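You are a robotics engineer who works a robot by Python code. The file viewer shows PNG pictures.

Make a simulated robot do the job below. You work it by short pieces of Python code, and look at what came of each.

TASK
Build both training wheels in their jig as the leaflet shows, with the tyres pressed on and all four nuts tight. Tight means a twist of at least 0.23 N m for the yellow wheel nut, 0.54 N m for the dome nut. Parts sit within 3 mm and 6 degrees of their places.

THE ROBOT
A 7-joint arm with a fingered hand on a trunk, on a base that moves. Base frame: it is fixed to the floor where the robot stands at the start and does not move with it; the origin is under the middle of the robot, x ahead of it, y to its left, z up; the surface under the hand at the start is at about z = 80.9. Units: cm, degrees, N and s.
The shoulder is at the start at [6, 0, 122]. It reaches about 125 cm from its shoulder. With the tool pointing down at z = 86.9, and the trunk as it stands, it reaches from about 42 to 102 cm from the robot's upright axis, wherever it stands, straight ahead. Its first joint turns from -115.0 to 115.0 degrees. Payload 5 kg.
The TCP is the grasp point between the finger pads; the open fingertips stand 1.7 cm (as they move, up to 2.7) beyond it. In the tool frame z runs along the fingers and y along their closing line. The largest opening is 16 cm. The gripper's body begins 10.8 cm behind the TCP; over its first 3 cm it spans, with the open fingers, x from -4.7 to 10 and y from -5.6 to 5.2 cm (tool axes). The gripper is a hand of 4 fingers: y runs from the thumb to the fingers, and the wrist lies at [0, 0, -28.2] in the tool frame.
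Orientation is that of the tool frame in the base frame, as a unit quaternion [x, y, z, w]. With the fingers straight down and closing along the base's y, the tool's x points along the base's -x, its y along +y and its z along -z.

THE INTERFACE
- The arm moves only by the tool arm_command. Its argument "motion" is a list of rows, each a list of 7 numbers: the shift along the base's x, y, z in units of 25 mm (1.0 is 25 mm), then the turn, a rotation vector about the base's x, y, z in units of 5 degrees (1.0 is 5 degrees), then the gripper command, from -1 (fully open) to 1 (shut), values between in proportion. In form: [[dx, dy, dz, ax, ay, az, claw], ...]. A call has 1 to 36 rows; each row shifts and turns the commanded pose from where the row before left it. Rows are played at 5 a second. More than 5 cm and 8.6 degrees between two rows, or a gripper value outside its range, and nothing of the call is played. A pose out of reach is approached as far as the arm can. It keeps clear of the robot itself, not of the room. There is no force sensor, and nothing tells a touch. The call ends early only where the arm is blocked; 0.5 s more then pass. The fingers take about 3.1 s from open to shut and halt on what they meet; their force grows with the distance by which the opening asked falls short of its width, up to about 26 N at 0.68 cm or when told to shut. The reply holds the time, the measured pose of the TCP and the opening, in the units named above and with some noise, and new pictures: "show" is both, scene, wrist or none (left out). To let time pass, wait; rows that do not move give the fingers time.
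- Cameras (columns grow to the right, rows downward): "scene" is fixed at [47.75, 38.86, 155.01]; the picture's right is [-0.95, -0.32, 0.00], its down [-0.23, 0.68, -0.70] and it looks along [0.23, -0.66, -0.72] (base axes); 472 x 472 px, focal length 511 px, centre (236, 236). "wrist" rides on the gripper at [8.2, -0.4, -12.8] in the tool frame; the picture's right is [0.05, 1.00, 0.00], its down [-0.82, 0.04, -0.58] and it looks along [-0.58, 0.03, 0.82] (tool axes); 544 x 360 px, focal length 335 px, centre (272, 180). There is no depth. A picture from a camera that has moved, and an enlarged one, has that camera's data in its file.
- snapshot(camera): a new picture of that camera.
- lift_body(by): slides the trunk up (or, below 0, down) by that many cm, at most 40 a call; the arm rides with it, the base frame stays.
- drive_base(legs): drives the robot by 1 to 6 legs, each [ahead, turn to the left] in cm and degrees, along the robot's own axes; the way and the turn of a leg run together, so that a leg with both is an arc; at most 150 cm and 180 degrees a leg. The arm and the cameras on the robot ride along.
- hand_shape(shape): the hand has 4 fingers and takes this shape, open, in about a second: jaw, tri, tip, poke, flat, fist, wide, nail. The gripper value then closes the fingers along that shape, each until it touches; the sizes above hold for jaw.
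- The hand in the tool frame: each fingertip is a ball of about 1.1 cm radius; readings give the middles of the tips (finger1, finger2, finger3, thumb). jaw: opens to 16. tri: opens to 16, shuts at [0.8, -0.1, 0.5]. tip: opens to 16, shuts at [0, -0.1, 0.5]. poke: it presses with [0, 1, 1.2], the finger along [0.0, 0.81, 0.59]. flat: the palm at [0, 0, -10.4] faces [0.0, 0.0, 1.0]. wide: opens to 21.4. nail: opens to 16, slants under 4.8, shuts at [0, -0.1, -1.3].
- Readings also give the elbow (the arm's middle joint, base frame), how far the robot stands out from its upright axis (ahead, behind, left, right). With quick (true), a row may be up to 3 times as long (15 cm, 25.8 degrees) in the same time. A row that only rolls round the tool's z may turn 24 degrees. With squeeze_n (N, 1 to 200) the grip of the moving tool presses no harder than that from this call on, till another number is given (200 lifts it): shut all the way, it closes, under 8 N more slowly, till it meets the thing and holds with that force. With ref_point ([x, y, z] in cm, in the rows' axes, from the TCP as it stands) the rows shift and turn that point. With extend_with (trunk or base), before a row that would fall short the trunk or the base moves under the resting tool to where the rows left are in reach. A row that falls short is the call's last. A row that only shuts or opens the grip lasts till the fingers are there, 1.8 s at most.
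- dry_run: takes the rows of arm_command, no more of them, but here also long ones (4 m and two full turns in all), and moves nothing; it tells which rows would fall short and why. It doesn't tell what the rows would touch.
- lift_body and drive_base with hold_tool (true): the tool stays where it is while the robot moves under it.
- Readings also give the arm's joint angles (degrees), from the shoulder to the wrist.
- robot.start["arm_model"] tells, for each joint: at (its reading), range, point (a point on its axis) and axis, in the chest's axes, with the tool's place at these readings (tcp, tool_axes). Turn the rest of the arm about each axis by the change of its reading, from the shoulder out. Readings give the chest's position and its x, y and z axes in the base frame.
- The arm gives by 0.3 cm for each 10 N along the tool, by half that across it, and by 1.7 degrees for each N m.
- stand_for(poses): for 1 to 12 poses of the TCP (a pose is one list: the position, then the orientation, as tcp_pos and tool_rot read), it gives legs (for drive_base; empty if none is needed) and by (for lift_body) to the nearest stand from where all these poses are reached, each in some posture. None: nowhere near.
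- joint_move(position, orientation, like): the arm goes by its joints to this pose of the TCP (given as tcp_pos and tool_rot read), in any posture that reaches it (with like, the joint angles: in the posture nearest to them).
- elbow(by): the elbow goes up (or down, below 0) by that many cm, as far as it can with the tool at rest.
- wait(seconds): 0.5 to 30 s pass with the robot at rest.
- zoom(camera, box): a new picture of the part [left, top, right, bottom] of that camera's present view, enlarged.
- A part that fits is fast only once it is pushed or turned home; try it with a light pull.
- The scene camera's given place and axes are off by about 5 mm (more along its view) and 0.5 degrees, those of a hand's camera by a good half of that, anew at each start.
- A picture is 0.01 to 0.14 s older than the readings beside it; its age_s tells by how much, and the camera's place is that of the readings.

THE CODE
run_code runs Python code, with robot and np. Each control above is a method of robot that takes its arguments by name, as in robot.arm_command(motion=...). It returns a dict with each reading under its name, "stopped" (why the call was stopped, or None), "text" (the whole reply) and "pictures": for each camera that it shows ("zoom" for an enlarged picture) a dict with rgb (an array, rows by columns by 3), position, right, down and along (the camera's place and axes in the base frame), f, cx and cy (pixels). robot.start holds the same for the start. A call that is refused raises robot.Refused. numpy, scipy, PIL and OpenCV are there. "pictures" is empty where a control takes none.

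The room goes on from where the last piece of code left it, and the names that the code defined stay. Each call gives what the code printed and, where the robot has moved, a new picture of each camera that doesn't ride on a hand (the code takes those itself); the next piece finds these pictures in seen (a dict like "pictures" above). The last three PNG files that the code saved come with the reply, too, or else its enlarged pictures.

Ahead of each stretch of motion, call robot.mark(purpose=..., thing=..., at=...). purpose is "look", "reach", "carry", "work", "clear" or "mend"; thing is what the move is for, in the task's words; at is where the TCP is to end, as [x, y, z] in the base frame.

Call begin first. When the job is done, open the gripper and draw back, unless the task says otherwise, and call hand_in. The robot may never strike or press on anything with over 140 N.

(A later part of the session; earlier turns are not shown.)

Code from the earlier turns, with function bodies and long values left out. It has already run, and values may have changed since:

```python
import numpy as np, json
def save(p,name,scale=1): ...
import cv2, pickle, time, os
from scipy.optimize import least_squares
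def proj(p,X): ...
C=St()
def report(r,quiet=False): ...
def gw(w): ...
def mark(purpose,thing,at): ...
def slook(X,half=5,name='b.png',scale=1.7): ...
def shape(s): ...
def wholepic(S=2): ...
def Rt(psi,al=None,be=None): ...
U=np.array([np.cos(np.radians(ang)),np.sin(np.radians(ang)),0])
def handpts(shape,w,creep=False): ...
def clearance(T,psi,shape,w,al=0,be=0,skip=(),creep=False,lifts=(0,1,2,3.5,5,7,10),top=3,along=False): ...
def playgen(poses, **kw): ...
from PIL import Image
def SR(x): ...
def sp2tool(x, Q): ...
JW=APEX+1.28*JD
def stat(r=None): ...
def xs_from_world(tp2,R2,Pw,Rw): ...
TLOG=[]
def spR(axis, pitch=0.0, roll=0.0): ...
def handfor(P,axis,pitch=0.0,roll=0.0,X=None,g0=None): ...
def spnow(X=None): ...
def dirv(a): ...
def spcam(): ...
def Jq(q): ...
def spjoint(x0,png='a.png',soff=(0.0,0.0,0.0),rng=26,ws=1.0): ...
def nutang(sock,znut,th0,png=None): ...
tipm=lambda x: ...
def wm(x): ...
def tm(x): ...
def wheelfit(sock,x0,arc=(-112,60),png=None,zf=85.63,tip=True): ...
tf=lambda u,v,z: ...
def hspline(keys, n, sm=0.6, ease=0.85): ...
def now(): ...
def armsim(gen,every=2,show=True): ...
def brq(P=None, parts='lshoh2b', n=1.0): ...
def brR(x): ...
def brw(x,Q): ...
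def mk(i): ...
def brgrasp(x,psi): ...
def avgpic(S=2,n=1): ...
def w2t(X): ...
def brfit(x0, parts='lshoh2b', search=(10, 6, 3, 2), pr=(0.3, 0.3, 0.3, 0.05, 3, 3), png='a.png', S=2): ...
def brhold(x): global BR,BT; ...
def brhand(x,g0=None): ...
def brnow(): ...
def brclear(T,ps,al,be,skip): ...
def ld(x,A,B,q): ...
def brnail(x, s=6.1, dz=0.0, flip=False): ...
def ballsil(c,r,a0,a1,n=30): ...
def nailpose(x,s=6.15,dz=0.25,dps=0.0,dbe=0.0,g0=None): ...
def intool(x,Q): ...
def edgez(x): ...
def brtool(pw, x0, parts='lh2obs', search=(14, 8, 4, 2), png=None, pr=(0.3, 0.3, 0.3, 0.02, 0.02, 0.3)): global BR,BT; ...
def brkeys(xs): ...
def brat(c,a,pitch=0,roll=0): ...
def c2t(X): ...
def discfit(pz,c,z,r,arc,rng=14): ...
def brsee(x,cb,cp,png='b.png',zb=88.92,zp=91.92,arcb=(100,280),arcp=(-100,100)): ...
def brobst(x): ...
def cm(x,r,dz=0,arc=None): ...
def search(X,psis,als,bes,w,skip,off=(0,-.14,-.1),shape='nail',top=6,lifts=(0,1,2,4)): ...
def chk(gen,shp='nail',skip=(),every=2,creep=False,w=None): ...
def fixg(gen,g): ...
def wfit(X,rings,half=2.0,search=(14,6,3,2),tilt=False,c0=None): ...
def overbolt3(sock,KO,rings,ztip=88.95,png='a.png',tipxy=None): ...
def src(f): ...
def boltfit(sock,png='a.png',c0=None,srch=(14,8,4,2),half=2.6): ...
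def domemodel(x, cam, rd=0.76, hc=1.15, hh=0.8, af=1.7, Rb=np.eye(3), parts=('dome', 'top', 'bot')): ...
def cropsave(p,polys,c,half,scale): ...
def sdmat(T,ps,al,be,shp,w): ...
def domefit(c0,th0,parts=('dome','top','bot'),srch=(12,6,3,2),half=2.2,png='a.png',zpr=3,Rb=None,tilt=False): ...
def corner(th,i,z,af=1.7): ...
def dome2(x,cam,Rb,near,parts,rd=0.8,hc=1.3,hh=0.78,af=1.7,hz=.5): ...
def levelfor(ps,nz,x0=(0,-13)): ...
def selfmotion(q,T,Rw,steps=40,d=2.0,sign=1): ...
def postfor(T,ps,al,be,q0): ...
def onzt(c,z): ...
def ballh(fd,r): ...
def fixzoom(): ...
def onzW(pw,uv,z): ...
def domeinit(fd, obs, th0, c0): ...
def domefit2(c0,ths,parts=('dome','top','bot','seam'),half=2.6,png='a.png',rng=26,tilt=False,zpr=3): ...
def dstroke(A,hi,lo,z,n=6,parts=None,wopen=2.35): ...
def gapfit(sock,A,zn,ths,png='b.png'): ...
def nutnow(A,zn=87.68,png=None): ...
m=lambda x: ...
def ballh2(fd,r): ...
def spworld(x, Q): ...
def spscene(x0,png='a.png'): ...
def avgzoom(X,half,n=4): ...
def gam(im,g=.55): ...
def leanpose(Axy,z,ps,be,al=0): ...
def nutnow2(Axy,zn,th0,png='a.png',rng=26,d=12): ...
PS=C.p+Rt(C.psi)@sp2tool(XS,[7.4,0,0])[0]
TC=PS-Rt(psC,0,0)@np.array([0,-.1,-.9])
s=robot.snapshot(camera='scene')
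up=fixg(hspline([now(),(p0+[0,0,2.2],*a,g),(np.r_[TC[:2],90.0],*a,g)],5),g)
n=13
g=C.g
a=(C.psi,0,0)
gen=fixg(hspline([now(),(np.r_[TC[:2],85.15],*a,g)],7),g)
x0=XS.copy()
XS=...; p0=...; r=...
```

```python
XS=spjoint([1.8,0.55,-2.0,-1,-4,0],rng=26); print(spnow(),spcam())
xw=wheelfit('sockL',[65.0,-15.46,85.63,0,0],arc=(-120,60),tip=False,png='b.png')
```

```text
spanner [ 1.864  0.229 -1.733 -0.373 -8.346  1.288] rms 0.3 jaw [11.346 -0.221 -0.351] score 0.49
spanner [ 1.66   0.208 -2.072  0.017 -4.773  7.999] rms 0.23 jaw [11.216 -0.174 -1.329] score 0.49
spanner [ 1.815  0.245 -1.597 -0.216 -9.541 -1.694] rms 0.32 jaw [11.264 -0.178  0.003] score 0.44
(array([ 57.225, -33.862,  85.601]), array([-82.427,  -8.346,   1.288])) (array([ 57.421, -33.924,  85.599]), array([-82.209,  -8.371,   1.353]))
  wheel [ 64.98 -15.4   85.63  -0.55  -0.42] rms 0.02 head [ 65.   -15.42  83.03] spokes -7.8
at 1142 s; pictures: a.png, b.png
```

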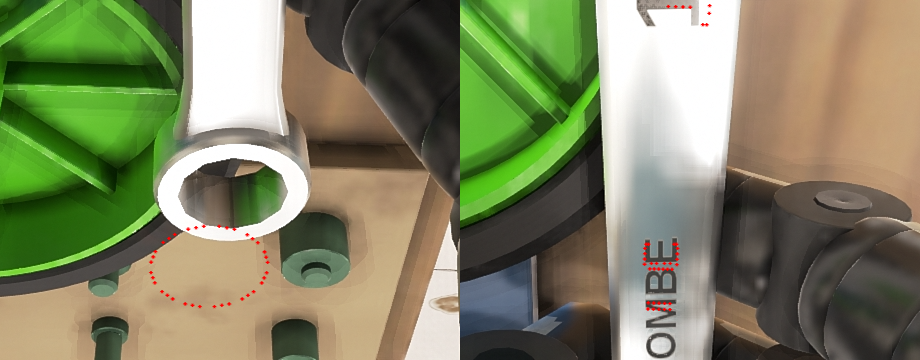

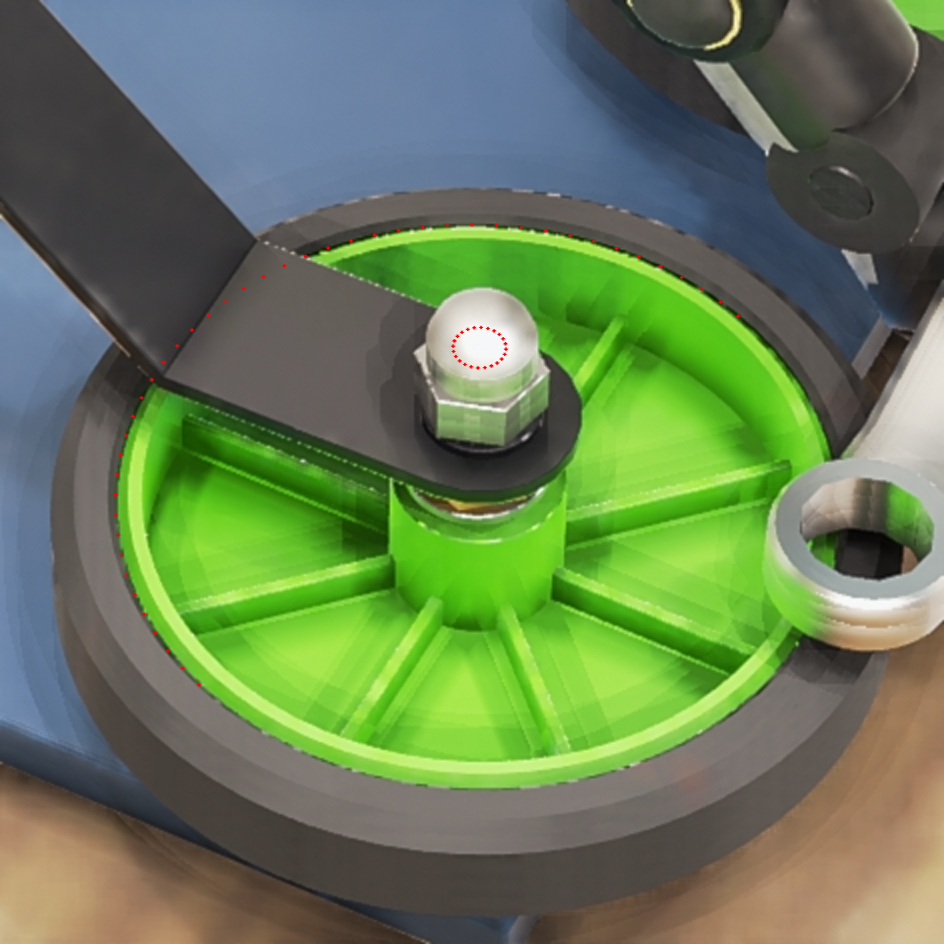

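```python
XS=spjoint([1.8,0.3,-1.35,-1.5,-2.5,0],rng=36); print(spnow(),spcam())
```

```text
spanner [ 1.823  0.29  -1.214 -2.558 -2.262  2.147] rms 0.19 jaw [11.374 -0.525 -0.85 ] score 0.99
spanner [ 1.822  0.289 -1.213 -2.559 -2.261  2.198] rms 0.19 jaw [11.373 -0.526 -0.85 ] score 0.99
spanner [ 1.823  0.289 -1.213 -2.56  -2.261  2.209] rms 0.2 jaw [11.374 -0.525 -0.85 ] score 0.99
(array([ 57.522, -33.932,  86.1  ]), array([-80.242,  -2.262,   2.147])) (array([ 57.717, -33.994,  86.099]), array([-80.031,  -2.285,   2.212]))
at 1142 s; pictures: a.png
```

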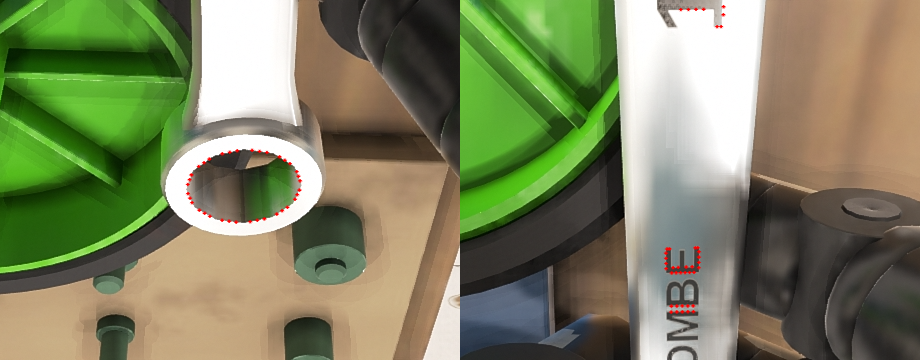

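```python
g=C.g; p0=C.p.copy(); a=(C.psi,0)
mark('carry','spanner',p0+[0,0,3.2])
r=playgen([(p0+[0,0,dz]-du*U,*a,be_,g) for dz,du,be_ in ((.15,0,0),(.5,.05,.4),(1.0,.15,1),(1.7,.25,1.7),(2.4,.3,2.4),(2.95,.3,2.8),(3.2,.3,3))]); print(r['fingertips'])
save(wholepic(2),'b.png'); XS=spjoint(XS,rng=36); print(spnow(),spcam()); slook([58.5,-23,88],11,'c.png',2)
```

```text
t=1143.8 cmd=[ 58.308 -22.556  88.45 ] psi=-278.1 err=[ 0.022 -0.114  0.11 ] dpsi=0.15 tilt=[-2.98  0.29] w=0.0 j=[-20.3, 56.7, -54.3, 118.2, 68.2, 43.6, 110.3] 
[[3.04, 0.8, 0.48], [0.0, 1.06, 0.61], [-3.02, 0.45, 0.5], [-0.01, -0.82, 0.32]]
spanner [ 1.72   0.045 -1.227 -6.524 -6.449  2.983] rms 0.14 jaw [11.14  -1.422 -0.17 ] score 0.31
spanner [ 1.698  0.048 -1.17  -6.979 -6.471  5.423] rms 0.2 jaw [11.108 -1.493 -0.126] score 0.29
spanner [ 1.748  0.092 -1.264 -6.887 -5.968 -5.197] rms 0.22 jaw [11.162 -1.434 -0.233] score 0.27
(array([ 58.15 , -33.761,  89.203]), array([-76.305,  -3.469,   2.642])) (array([ 58.36 , -33.715,  89.363]), array([-76.056,  -3.497,   2.843]))
at 1144 s; pictures: scene, b.png, a.png, c.png
```

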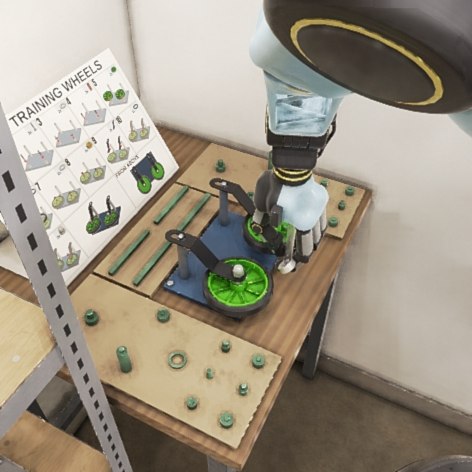

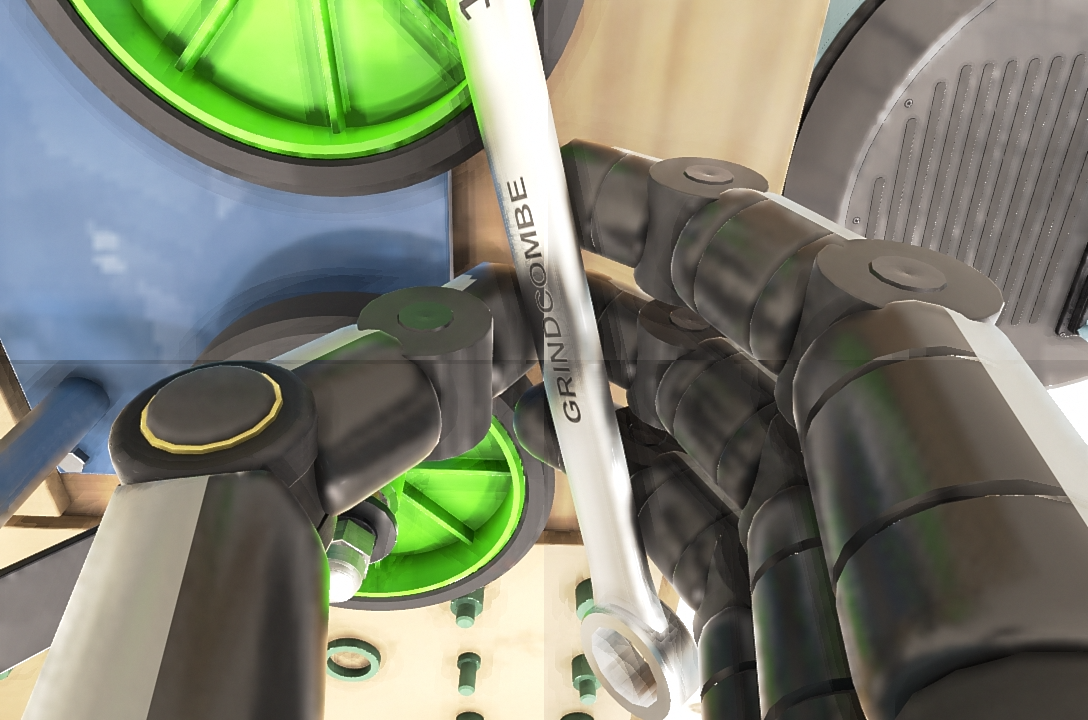

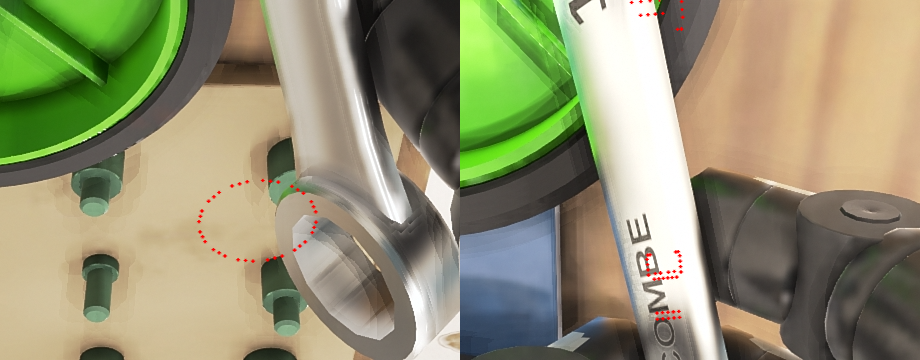

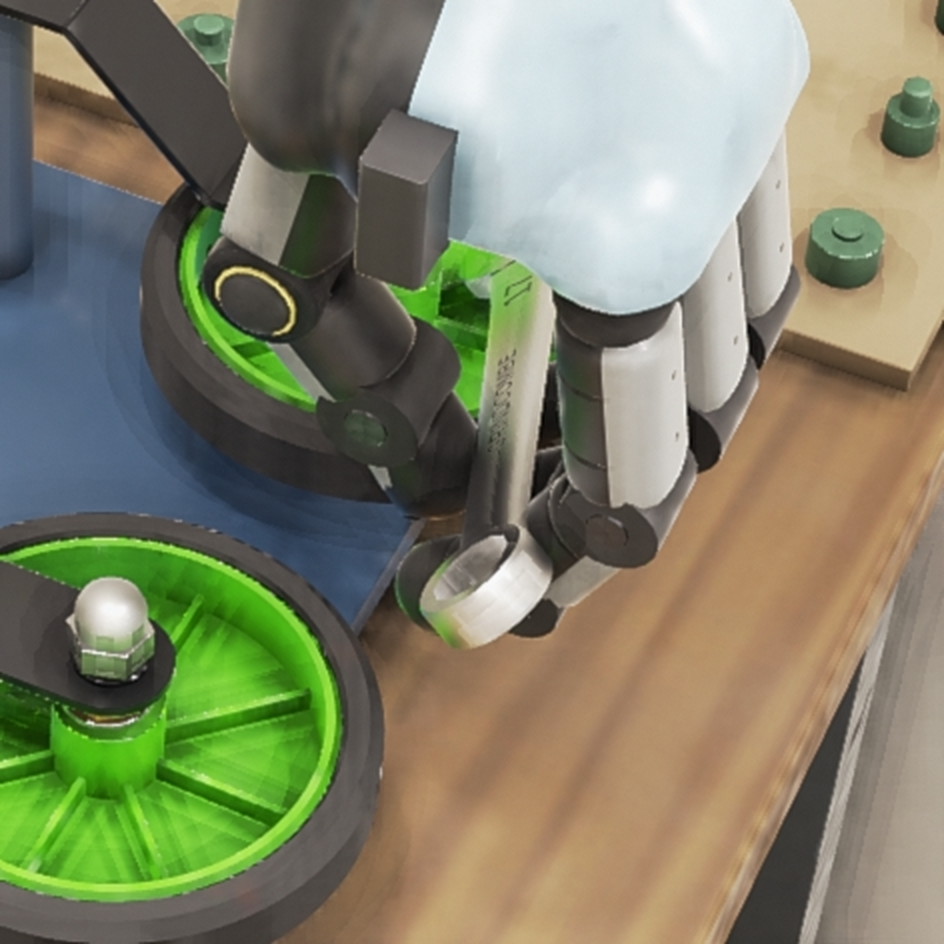

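```python
pw=wholepic(2)
x0=np.array([1.8,0.1,-1.3,-13,-9,-46.])
Q=np.array([[0,0,.55],[10.467,.054,.26],[13.9,0,.33]]); uv=np.array([[618,668],[519,190],[474,2]])
x1=least_squares(lambda x:np.r_[(proj(pw,sp2tool(x,Q))-uv).ravel()*[1,1,1,1,.4,.2],(x-x0)*[1,1,1,.1,.1,1]],x0).x; print(x1)
XS=spjoint(x1,rng=20); print(spnow(),spcam()); print(sp2tool(XS,[[s_,0,0] for s_ in (0,4.4,7.4,10.4,18.8)]).round(2))
```

```text
[  2.213   0.006  -0.625 -16.625 -22.914 -46.015]
spanner [  2.024   0.033  -0.623 -17.231 -21.728 -43.16 ] rms 0.01 jaw [10.35  -2.845  3.171] score 0.96
spanner [  2.024   0.033  -0.624 -17.225 -21.726 -43.191] rms 0.02 jaw [10.35  -2.844  3.171] score 0.96
spanner [  2.023   0.033  -0.622 -17.231 -21.742 -43.176] rms 0.05 jaw [10.349 -2.845  3.175] score 0.95
(array([ 59.646, -33.354,  85.825]), array([-65.895, -18.86 , -44.098])) (array([ 59.865, -33.299,  85.991]), array([-65.589, -18.851, -43.885]))
[[-6.18  2.58 -4.05]
 [-2.28  1.37 -2.42]
 [ 0.38  0.54 -1.31]
 [ 3.04 -0.28 -0.2 ]
 [10.5  -2.59  2.91]]
at 1144 s; pictures: a.png
```

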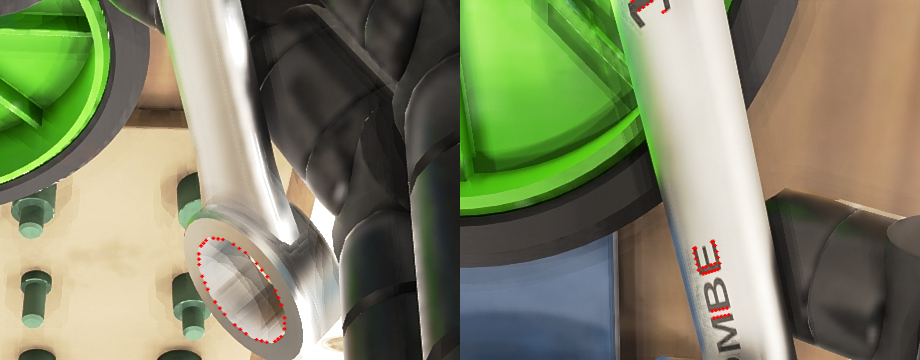

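```python
for t in TLOG[:14]: print(round(t['psi'],1),t['XS'].round(2),t['ft'][:,1],t['ft'][:,2])
for l in C.log:
    if 536<l[0]<575: print(l[0],l[1].round(2),round(l[2],1),'g',round(l[3],3),'w',l[6])
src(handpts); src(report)
slook([60,-30,86],7,'c.png',2)
```

```text
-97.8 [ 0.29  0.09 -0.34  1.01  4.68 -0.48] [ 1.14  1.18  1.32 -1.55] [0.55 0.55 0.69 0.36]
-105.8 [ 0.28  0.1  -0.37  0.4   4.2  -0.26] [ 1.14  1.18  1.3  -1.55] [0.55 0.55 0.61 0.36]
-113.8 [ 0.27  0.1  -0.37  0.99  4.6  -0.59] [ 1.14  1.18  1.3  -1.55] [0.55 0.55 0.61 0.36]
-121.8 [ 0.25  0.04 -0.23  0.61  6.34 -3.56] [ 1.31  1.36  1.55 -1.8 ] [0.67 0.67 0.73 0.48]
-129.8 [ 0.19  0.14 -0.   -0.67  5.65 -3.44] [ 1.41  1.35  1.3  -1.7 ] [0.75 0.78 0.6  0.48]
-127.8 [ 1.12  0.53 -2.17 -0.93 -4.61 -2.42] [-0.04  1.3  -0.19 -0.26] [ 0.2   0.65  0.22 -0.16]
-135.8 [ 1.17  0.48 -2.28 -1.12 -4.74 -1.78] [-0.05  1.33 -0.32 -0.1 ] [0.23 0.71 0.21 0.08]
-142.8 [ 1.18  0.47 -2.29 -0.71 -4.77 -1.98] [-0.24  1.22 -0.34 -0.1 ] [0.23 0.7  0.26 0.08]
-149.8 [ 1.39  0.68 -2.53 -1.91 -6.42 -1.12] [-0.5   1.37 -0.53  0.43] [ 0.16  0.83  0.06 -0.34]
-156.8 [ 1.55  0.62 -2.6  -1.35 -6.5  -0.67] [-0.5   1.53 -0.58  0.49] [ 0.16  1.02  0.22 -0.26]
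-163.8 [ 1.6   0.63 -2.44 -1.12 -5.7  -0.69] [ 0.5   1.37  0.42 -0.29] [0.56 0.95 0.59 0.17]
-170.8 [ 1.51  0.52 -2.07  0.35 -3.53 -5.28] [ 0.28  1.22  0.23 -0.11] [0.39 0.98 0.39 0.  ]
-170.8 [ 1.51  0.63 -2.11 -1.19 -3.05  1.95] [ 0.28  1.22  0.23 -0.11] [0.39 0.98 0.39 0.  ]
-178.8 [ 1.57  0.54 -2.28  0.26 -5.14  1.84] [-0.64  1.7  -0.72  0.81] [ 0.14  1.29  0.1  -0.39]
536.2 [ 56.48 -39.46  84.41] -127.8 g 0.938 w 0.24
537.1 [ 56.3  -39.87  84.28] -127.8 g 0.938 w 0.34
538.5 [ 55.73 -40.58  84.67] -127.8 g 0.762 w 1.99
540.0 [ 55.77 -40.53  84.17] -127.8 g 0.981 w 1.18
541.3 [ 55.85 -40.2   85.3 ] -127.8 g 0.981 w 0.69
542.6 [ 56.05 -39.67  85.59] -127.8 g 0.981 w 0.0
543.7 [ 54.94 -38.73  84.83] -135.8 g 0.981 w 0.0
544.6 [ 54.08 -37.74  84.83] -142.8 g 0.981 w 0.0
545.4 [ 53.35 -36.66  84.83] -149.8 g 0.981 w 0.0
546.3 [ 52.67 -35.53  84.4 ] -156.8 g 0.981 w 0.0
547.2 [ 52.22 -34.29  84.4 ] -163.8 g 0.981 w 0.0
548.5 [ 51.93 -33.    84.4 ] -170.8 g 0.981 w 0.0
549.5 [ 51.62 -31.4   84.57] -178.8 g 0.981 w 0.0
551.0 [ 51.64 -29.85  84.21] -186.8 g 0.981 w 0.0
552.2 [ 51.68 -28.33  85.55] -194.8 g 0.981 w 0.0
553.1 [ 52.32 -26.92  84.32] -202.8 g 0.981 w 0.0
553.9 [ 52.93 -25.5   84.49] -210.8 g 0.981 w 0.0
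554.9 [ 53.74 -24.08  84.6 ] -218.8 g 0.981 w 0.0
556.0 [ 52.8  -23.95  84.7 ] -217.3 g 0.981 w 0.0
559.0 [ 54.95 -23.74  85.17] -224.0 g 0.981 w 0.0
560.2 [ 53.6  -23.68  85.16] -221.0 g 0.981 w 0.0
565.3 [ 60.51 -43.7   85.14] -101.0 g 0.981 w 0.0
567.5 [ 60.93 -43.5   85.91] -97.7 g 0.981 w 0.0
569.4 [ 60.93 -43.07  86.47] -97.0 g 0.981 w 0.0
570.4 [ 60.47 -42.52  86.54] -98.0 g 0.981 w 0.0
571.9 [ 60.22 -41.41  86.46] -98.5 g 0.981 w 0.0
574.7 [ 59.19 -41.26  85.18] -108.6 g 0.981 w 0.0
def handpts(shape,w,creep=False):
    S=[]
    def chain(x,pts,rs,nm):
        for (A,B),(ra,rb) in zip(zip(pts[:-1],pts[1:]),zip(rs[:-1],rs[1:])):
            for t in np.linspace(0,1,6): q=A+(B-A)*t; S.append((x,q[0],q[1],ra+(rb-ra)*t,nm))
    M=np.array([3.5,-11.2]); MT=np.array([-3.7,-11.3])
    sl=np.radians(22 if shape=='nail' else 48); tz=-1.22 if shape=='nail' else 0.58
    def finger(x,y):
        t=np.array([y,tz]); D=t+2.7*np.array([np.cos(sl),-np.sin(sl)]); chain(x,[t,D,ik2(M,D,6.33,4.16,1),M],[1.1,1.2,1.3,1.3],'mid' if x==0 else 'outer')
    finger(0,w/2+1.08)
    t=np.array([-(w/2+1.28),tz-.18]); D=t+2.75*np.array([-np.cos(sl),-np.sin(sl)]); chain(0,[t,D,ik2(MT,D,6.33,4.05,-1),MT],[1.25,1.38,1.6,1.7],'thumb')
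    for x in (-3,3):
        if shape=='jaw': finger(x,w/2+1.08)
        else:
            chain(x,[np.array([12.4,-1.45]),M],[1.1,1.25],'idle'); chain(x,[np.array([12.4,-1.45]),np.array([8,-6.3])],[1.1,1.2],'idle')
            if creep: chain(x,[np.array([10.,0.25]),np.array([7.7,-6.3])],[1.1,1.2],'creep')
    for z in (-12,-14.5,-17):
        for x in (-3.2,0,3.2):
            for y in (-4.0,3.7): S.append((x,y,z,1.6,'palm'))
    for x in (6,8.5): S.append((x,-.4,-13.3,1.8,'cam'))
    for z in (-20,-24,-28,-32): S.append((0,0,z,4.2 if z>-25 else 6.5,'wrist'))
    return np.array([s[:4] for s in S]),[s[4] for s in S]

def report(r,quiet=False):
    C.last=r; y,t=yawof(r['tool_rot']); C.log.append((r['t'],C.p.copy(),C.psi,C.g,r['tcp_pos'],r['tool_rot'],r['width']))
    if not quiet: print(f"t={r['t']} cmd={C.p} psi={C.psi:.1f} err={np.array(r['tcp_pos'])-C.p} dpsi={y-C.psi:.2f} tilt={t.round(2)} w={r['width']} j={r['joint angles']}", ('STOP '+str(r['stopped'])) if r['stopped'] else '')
at 1144 s; pictures: c.png
```

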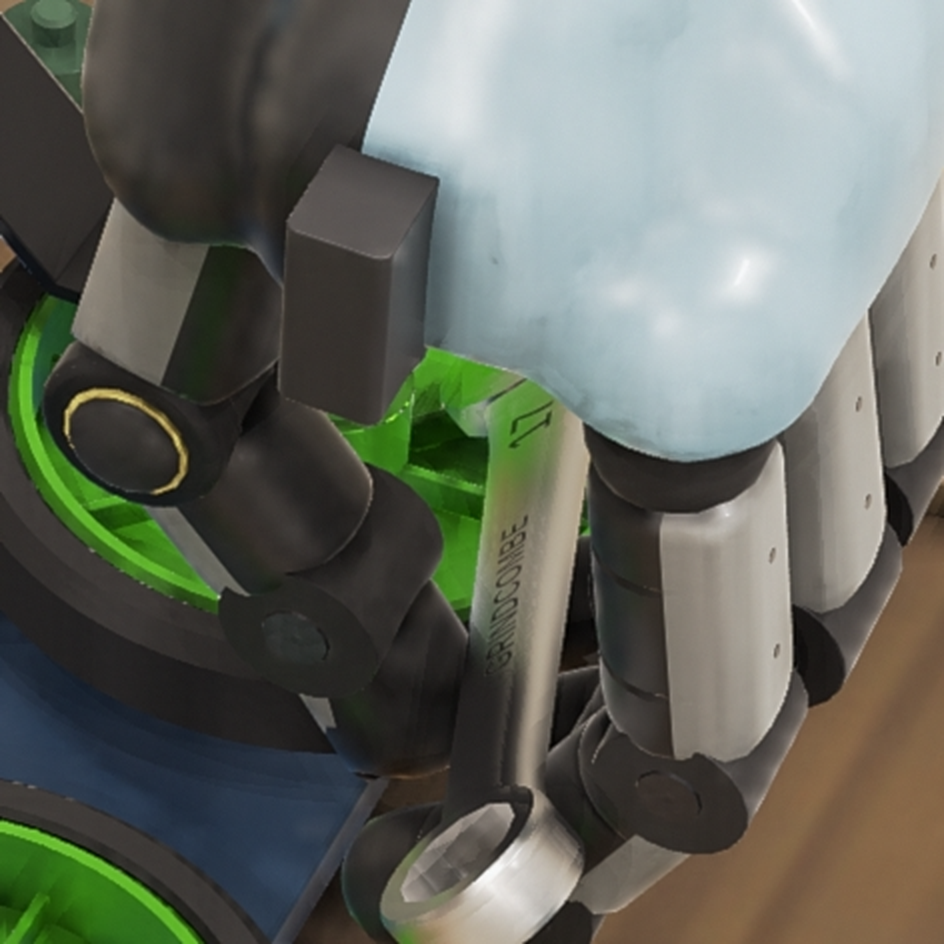

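```python
def aboutpt(pt,psi,al,be,n,dP=(0,0,0),g=None):
    # turn the hand about a point given in the tool frame
    P0=C.p+Rt(C.psi)@np.array(pt); wt=np.r_[.4,.75,np.ones(max(0,n-4)),.7,.35] if n>=4 else np.ones(n); gen=[]
    for t in np.cumsum(wt)/wt.sum():
        a=(C.psi+(psi-C.psi)*t,C.al+(al-C.al)*t,C.be+(be-C.be)*t); gen.append((P0+np.array(dP)*t-Rt(*a)@np.array(pt),*a,C.g if g is None else g))
    return gen
Vp=sp2tool(XS,[7.0,0,0])[0]; Pw=C.p+Rt(C.psi)@XS[:3]; Rw=Rt(C.psi)@SR(XS)
gen=aboutpt(Vp,C.psi+10,0,-15,8); gen=[(T,ps,al,be,g) for T,ps,al,be,g in gen]
T,ps,al,be,g=gen[-1]; x1=xs_from_world(T,Rt(ps,al,be),Pw,Rw); print(x1.round(2),sp2tool(x1,[[s_,0,0] for s_ in (4.4,7.4,10.4)]).round(2))
for w_ in (-0.6,-2.4): print(clearance(T,ps,'jaw',w_,al,be,lifts=(0,),top=4))
armsim(gen)
```

```text
[  2.26   0.4   -1.3   -6.55  -3.96 -45.89] [[-2.55  0.95 -1.64]
 [ 0.42  0.61 -1.43]
 [ 3.4   0.27 -1.22]]
[(1.29, 'wheelR', 'outer'), (1.99, 'wheelL', 'thumb'), (5.15, 'bkL', 'thumb'), (5.2, 'bkR', 'outer')]
[(0.91, 'wheelR', 'outer'), (2.06, 'wheelL', 'outer'), (4.63, 'bkL', 'outer'), (4.69, 'bkR', 'outer')]
  max step 0.1 cm 3.3 deg | min gap 57.8 min elbow z 147 end j [ -7.  55. -48. 113.  65.  58.  97.] min|j6| 44
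at 1144 s; pictures: none, as the robot has not moved
```

```python
gen=aboutpt(Vp,C.psi+11,0,-15,9,dP=Rw[:,0]*0.5)
mark('mend','spanner',gen[-1][0]); r=playgen(gen); print(r['fingertips'])
x1=xs_from_world(C.p,Rt(C.psi),Pw,Rw); print(x1.round(2))
save(wholepic(2),'b.png'); XS=spjoint(x1,rng=36); print(spnow(),spcam()); slook([59,-26,88],10,'c.png',2)
```

```text
t=1146.1 cmd=[ 58.373 -22.447  88.344] psi=-267.1 err=[-0.133 -0.113  0.176] dpsi=0.29 tilt=[14.93  0.74] w=0.0 j=[-6.2, 55.2, -47.0, 112.0, 64.5, 57.9, 96.0] 
[[3.03, 0.72, 0.45], [0.0, 1.06, 0.61], [-3.02, 0.45, 0.5], [-0.01, -0.82, 0.32]]
[  1.76   0.48  -1.34  -5.6   -3.93 -45.63]
spanner [  2.178   0.298  -1.26   -6.998  -3.179 -41.311] rms 0.04 jaw [11.627 -1.155 -0.473] score 0.9
spanner [  2.172   0.298  -1.247  -6.997  -3.24  -41.309] rms 0.05 jaw [11.621 -1.155 -0.45 ] score 0.89
spanner [  1.995   0.315  -1.102  -6.955  -3.305 -40.907] rms 0.11 jaw [11.443 -1.132 -0.296] score 0.77
(array([ 60.101, -33.727,  85.792]), array([-64.449, -18.063, -39.41 ])) (array([ 60.218, -33.679,  86.079]), array([-64.249, -18.211, -39.307]))
at 1146 s; pictures: scene, b.png, a.png, c.png
```

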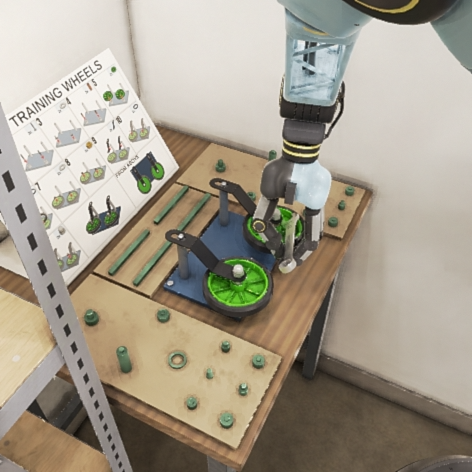

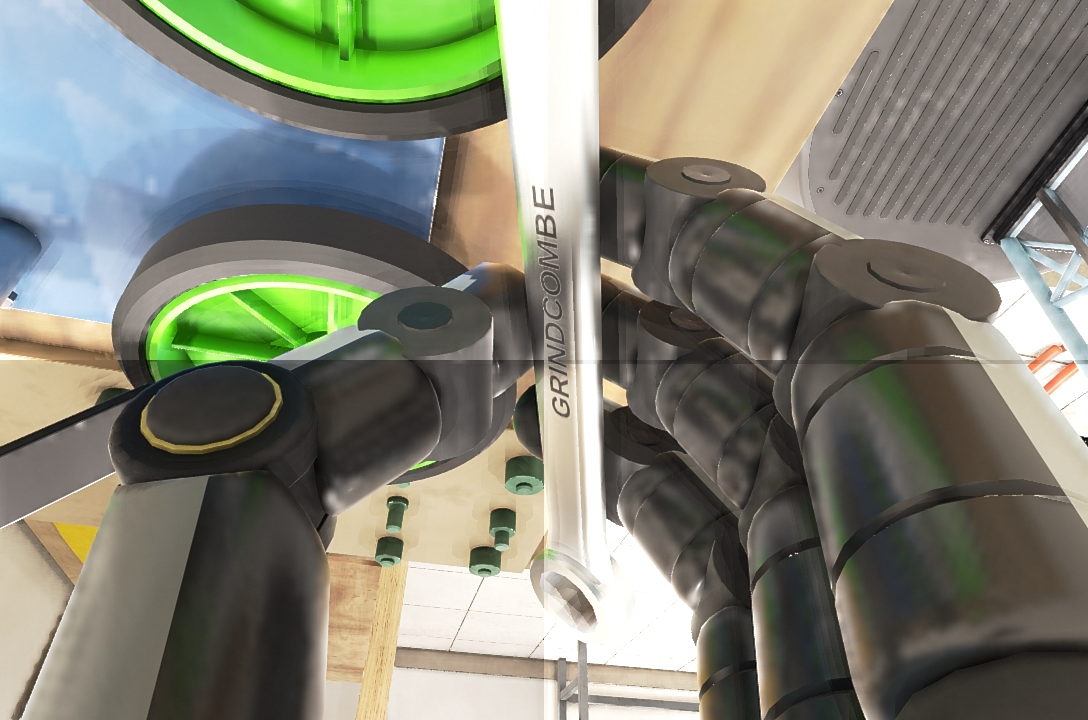

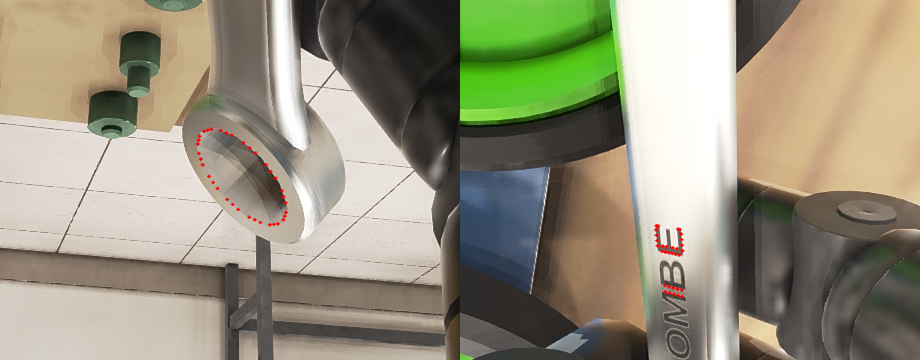

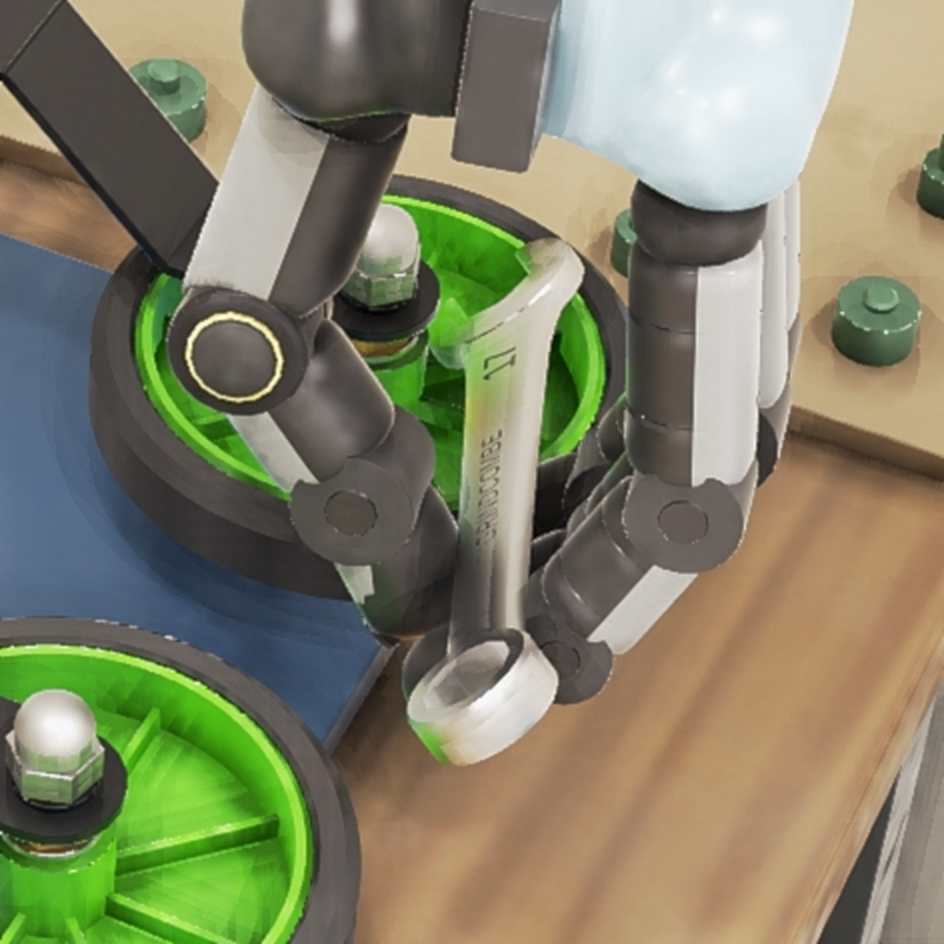

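```python
def sppose(s,P,q,X,g0):
    # hand pose that puts the handle's point s at P with the spanner's orientation q
    Rw=spR(*q); Pj=np.array(P)+Rw@(SR(X).T@(sp2tool(X,JW)[0]-sp2tool(X,[s,0,0])[0])); return handfor(Pj,*q,X=X,g0=g0)
def spgen(s,keys,n,X=None):
    # keys: (P of the handle's point s, q); smooth path
    X=XS if X is None else X; P0=C.p+Rt(C.psi)@sp2tool(X,[s,0,0])[0]; q0=spnow(X)[1]
    H=hspline([(P0,*q0,0)]+[(np.array(P,float),*q,0) for P,q in keys],n); gen=[]; g0=None
    for P,a,b,c,_ in H:
        T,ps,al,be=sppose(s,P,(a,b,c),X,g0); g0=[ps,al,be]; gen.append((T,ps,al,be,C.g))
    return gen
PV=C.p+Rt(C.psi)@sp2tool(XS,[7.0,0,0])[0]; P0,q0=spnow(); print(PV,q0)
gen=spgen(7.0,[(PV+[0,0,.1],[-66.5,-18.3,-3])],9)
for T,ps,al,be,g in gen[1::2]+gen[-1:]: print(T.round(2),round(ps,1),round(al,1),round(be,1),clearance(T,ps,'jaw',-0.8,al,be,lifts=(0,),top=3))
armsim(gen);
```

```text
[ 57.818 -22.784  89.695] [-64.449 -18.063 -39.41 ]
[ 58.49 -22.45  88.42] -268.3 4.9 -15.7 [(0.74, 'wheelR', 'outer'), (2.18, 'wheelL', 'thumb'), (4.65, 'bkR', 'outer')]
[ 58.72 -22.46  88.59] -270.9 14.6 -17.2 [(0.65, 'wheelR', 'outer'), (2.25, 'wheelL', 'outer'), (4.52, 'bkR', 'outer')]
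[ 58.94 -22.5   88.81] -273.7 25.1 -19.3 [(0.6, 'wheelR', 'outer'), (2.32, 'wheelL', 'outer'), (4.35, 'bkR', 'outer')]
[ 59.07 -22.55  89.  ] -275.8 32.8 -20.9 [(0.6, 'wheelR', 'outer'), (2.45, 'wheelL', 'outer'), (4.23, 'bkR', 'outer')]
[ 59.09 -22.56  89.04] -276.3 34.4 -21.3 [(0.6, 'wheelR', 'outer'), (2.49, 'wheelL', 'outer'), (4.2, 'bkR', 'outer')]
  max step 0.2 cm 5.9 deg | min gap 46.4 min elbow z 148 end j [  9.  50. -35. 129. 109.  62.  53.] min|j6| 53
at 1146 s; pictures: none, as the robot has not moved
```

```python
mark('mend','spanner',gen[-1][0]); r=playgen(gen); print(r['fingertips']); stat()
save(wholepic(2),'b.png'); XS=spjoint(XS,rng=36); print(spnow(),spcam()); slook([59,-28,87],9,'c.png',2)
```

```text
t=1148.8 cmd=[ 59.092 -22.558  89.039] psi=-276.3 err=[ 0.008 -0.092  0.211] dpsi=0.14 tilt=[ 16.03 -33.47] w=0.0 j=[9.0, 50.0, -34.9, 129.5, 109.2, 61.5, 52.9] 
[[3.03, 0.72, 0.45], [0.0, 1.06, 0.61], [-3.02, 0.45, 0.5], [-0.01, -0.91, 0.12]]
  elbow [45.43, -8.52, 151.41] wall gap 46.7 chest [0.04, 0.0, 121.92] out [62.4, 31.0, 35.0, 37.4]
spanner [  2.019  -0.116  -1.3    -9.593   1.104 -47.455] rms 0.34 jaw [11.43  -1.973 -1.199] score 0.47
spanner [  1.761   0.046  -0.928 -12.272   1.246 -36.409] rms 0.27 jaw [11.063 -2.297 -0.906] score 0.46
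spanner [  1.726   0.033  -1.085  -8.786   1.279 -47.541] rms 0.28 jaw [11.162 -1.69  -1.013] score 0.41
(array([ 60.04 , -34.022,  87.131]), array([-67.133, -13.329,  -9.363])) (array([ 60.234, -34.024,  87.515]), array([-67.077, -13.115,  -9.353]))
at 1149 s; pictures: scene, b.png, a.png, c.png
```

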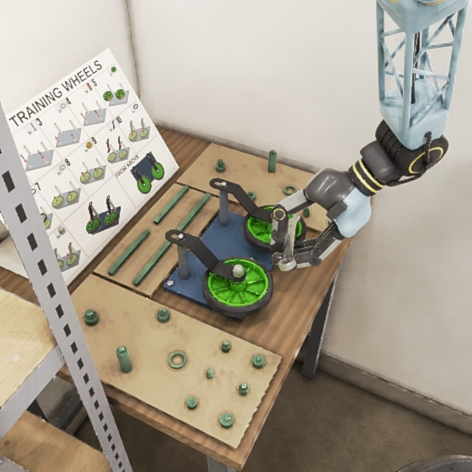

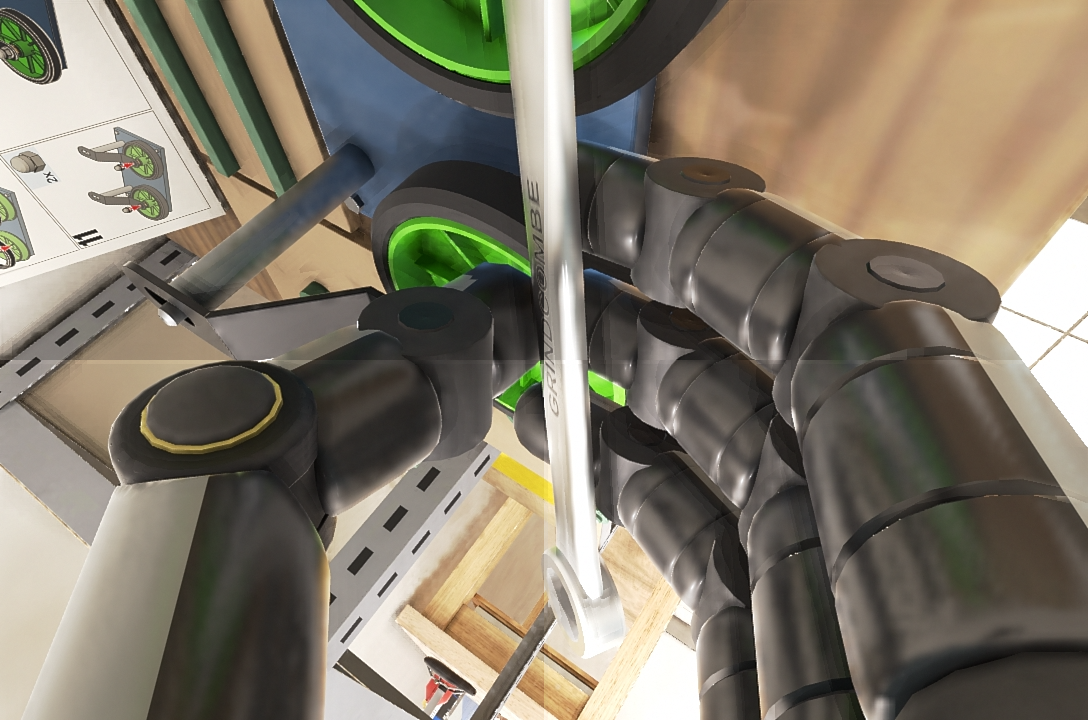

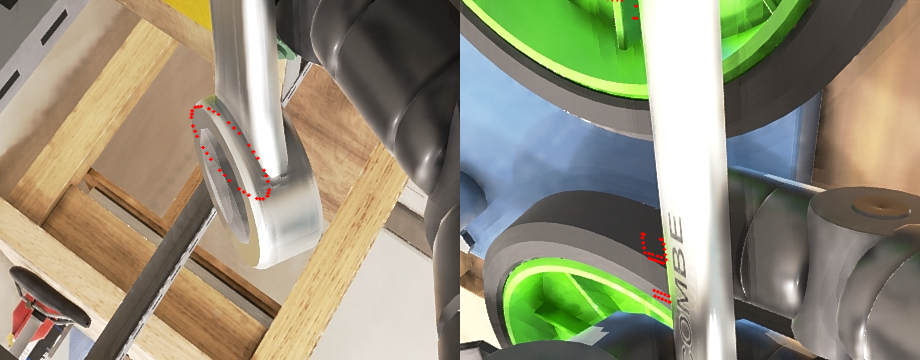

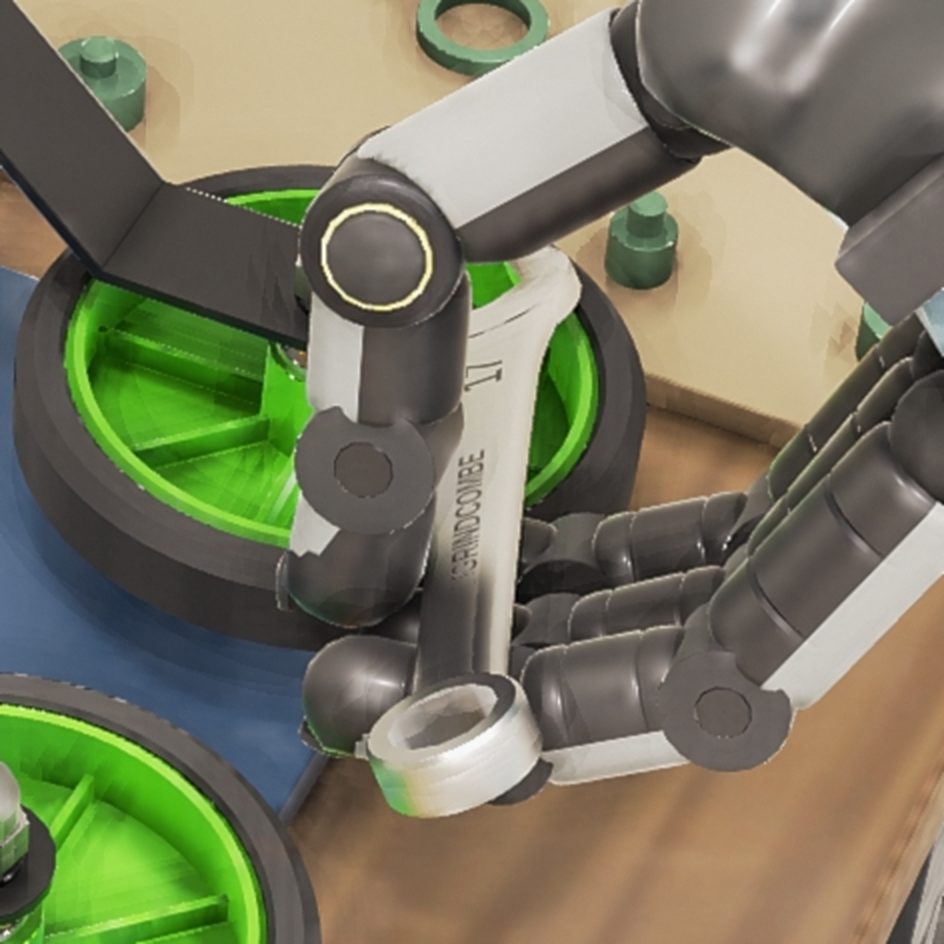

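```python
pw=wholepic(2)
def guess3(uv,x0,pw=None,w=(1,1,1,1)):
    pw=pw or wholepic(2); x0=np.array(x0,float); Q=np.array([[0,0,.55],[10.467,.054,.26]])
    return least_squares(lambda x:np.r_[(proj(pw,sp2tool(x,Q))-np.array(uv)).ravel()*w,(x-x0)*[1,1,3,.1,.1,1]],x0).x
x1=guess3([[564,600],[534,193]],[2.2,0.3,-1.25,-6,-4,-63],pw); print(x1)
XS=spjoint(x1,rng=14); print(spnow(),spcam()); print(sp2tool(XS,[[s_,0,0] for s_ in (0,4.0,7.0,10.0,18.8)]).round(2))
```

```text
[  2.42    0.163  -1.245  -7.924  -5.025 -63.   ]
spanner [  2.216   0.177  -1.207  -7.648  -5.353 -66.142] rms 0.08 jaw [11.621 -1.245  0.04 ] score 0.85
spanner [  2.264   0.15   -1.23   -7.178  -2.08  -62.349] rms 0.16 jaw [11.732 -1.224 -0.538] score 0.76
spanner [  2.235   0.178  -1.229  -7.848  -4.971 -62.691] rms 0.17 jaw [11.64  -1.298 -0.055] score 0.75
(array([ 60.175, -33.712,  85.721]), array([-64.53 , -19.595, -27.24 ])) (array([ 60.37 , -33.719,  86.104]), array([-64.477, -19.38 , -27.239]))
[[-6.91  1.4  -2.07]
 [-2.96  0.87 -1.7 ]
 [-0.    0.47 -1.42]
 [ 2.96  0.08 -1.14]
 [11.64 -1.09 -0.32]]
at 1149 s; pictures: a.png
```

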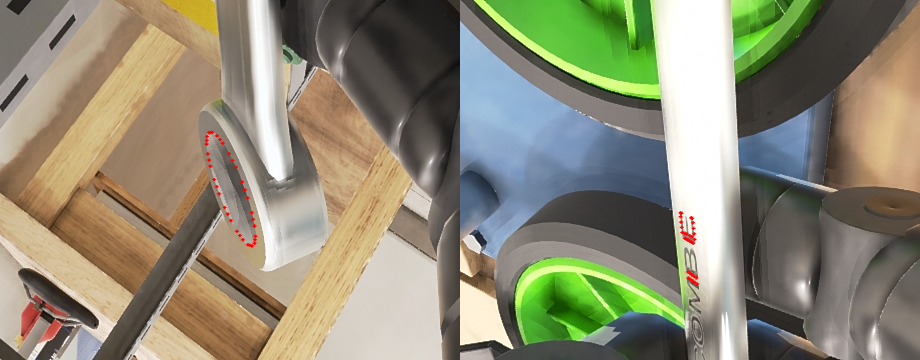

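```python
XP=XS.copy(); XP[5]=-47; PV=C.p+Rt(C.psi)@sp2tool(XP,[7.0,0,0])[0]; P0,q0=spnow(XP); print(q0)
side=dirv(q0[0]-15.3-90)
gen=spgen(7.0,[(PV+[0,0,.1],[q0[0],q0[1]+2.5,q0[2]+3]),(PV+[0,0,.15]+side*.35,[q0[0]-2.0,q0[1]+4.5,q0[2]+7]),(PV+[0,0,.2]+side*.6,[q0[0]-4,q0[1]+5.3,q0[2]+9])],8,X=XP)
for T,ps,al,be,g in gen[1::3]: print(T.round(2),round(ps,1),round(al,1),round(be,1),clearance(T,ps,'jaw',-0.8,al,be,lifts=(0,),top=2),(T+Rt(ps,al,be)@sp2tool(XP,JW)[0]).round(2))
r=playgen(gen); print(r['fingertips']); stat()
save(wholepic(2),'b.png'); slook([59,-28,87],9,'c.png',2); XS=spjoint(XP+[0,0,0,0,0,-4],rng=36); print(spnow(),spcam())
```

```text
[-64.53  -19.595  -8.098]
[ 59.12 -22.58  89.12] -276.2 36.2 -20.4 [(0.66, 'wheelR', 'outer'), (2.5, 'wheelL', 'outer')] [ 60.24 -33.83  86.15]
[ 58.91 -22.73  89.31] -277.8 41.5 -18.6 [(0.87, 'wheelR', 'outer'), (2.6, 'wheelL', 'outer')] [ 59.67 -34.13  86.83]
[ 58.64 -22.86  89.43] -280.2 44.4 -18.0 [(1.04, 'wheelR', 'outer'), (2.72, 'wheelL', 'outer')] [ 58.91 -34.32  87.14]
t=1150.8 cmd=[ 58.642 -22.863  89.433] psi=-280.2 err=[0.018 0.013 0.167] dpsi=-0.04 tilt=[  8.68 -41.71] w=0.0 j=[10.0, 51.3, -32.6, 135.9, 126.7, 68.3, 39.4] 
[[3.03, 0.72, 0.45], [0.0, 1.06, 0.61], [-3.02, 0.45, 0.5], [-0.01, -0.91, 0.12]]
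  elbow [46.2, -9.58, 150.4] wall gap 45.8 chest [0.04, -0.01, 121.92] out [60.9, 31.0, 35.0, 35.8]
spanner [  2.363   0.404  -0.939  -7.293  -8.905 -44.192] rms 0.04 jaw [11.679 -1.068  0.812] score 0.89
spanner [  2.175   0.427  -0.757  -7.305  -9.332 -44.005] rms 0.1 jaw [11.477 -1.047  1.063] score 0.74
spanner [  2.777   0.409  -1.971  -8.754  -5.045 -54.808] rms 0.16 jaw [12.152 -1.261 -0.813] score 0.62
(array([ 59.319, -34.191,  86.363]), array([-66.022, -16.923,   4.429])) (array([ 59.363, -34.049,  86.563]), array([-66.032, -16.947,   4.537]))
at 1151 s; pictures: scene, b.png, c.png, a.png
```

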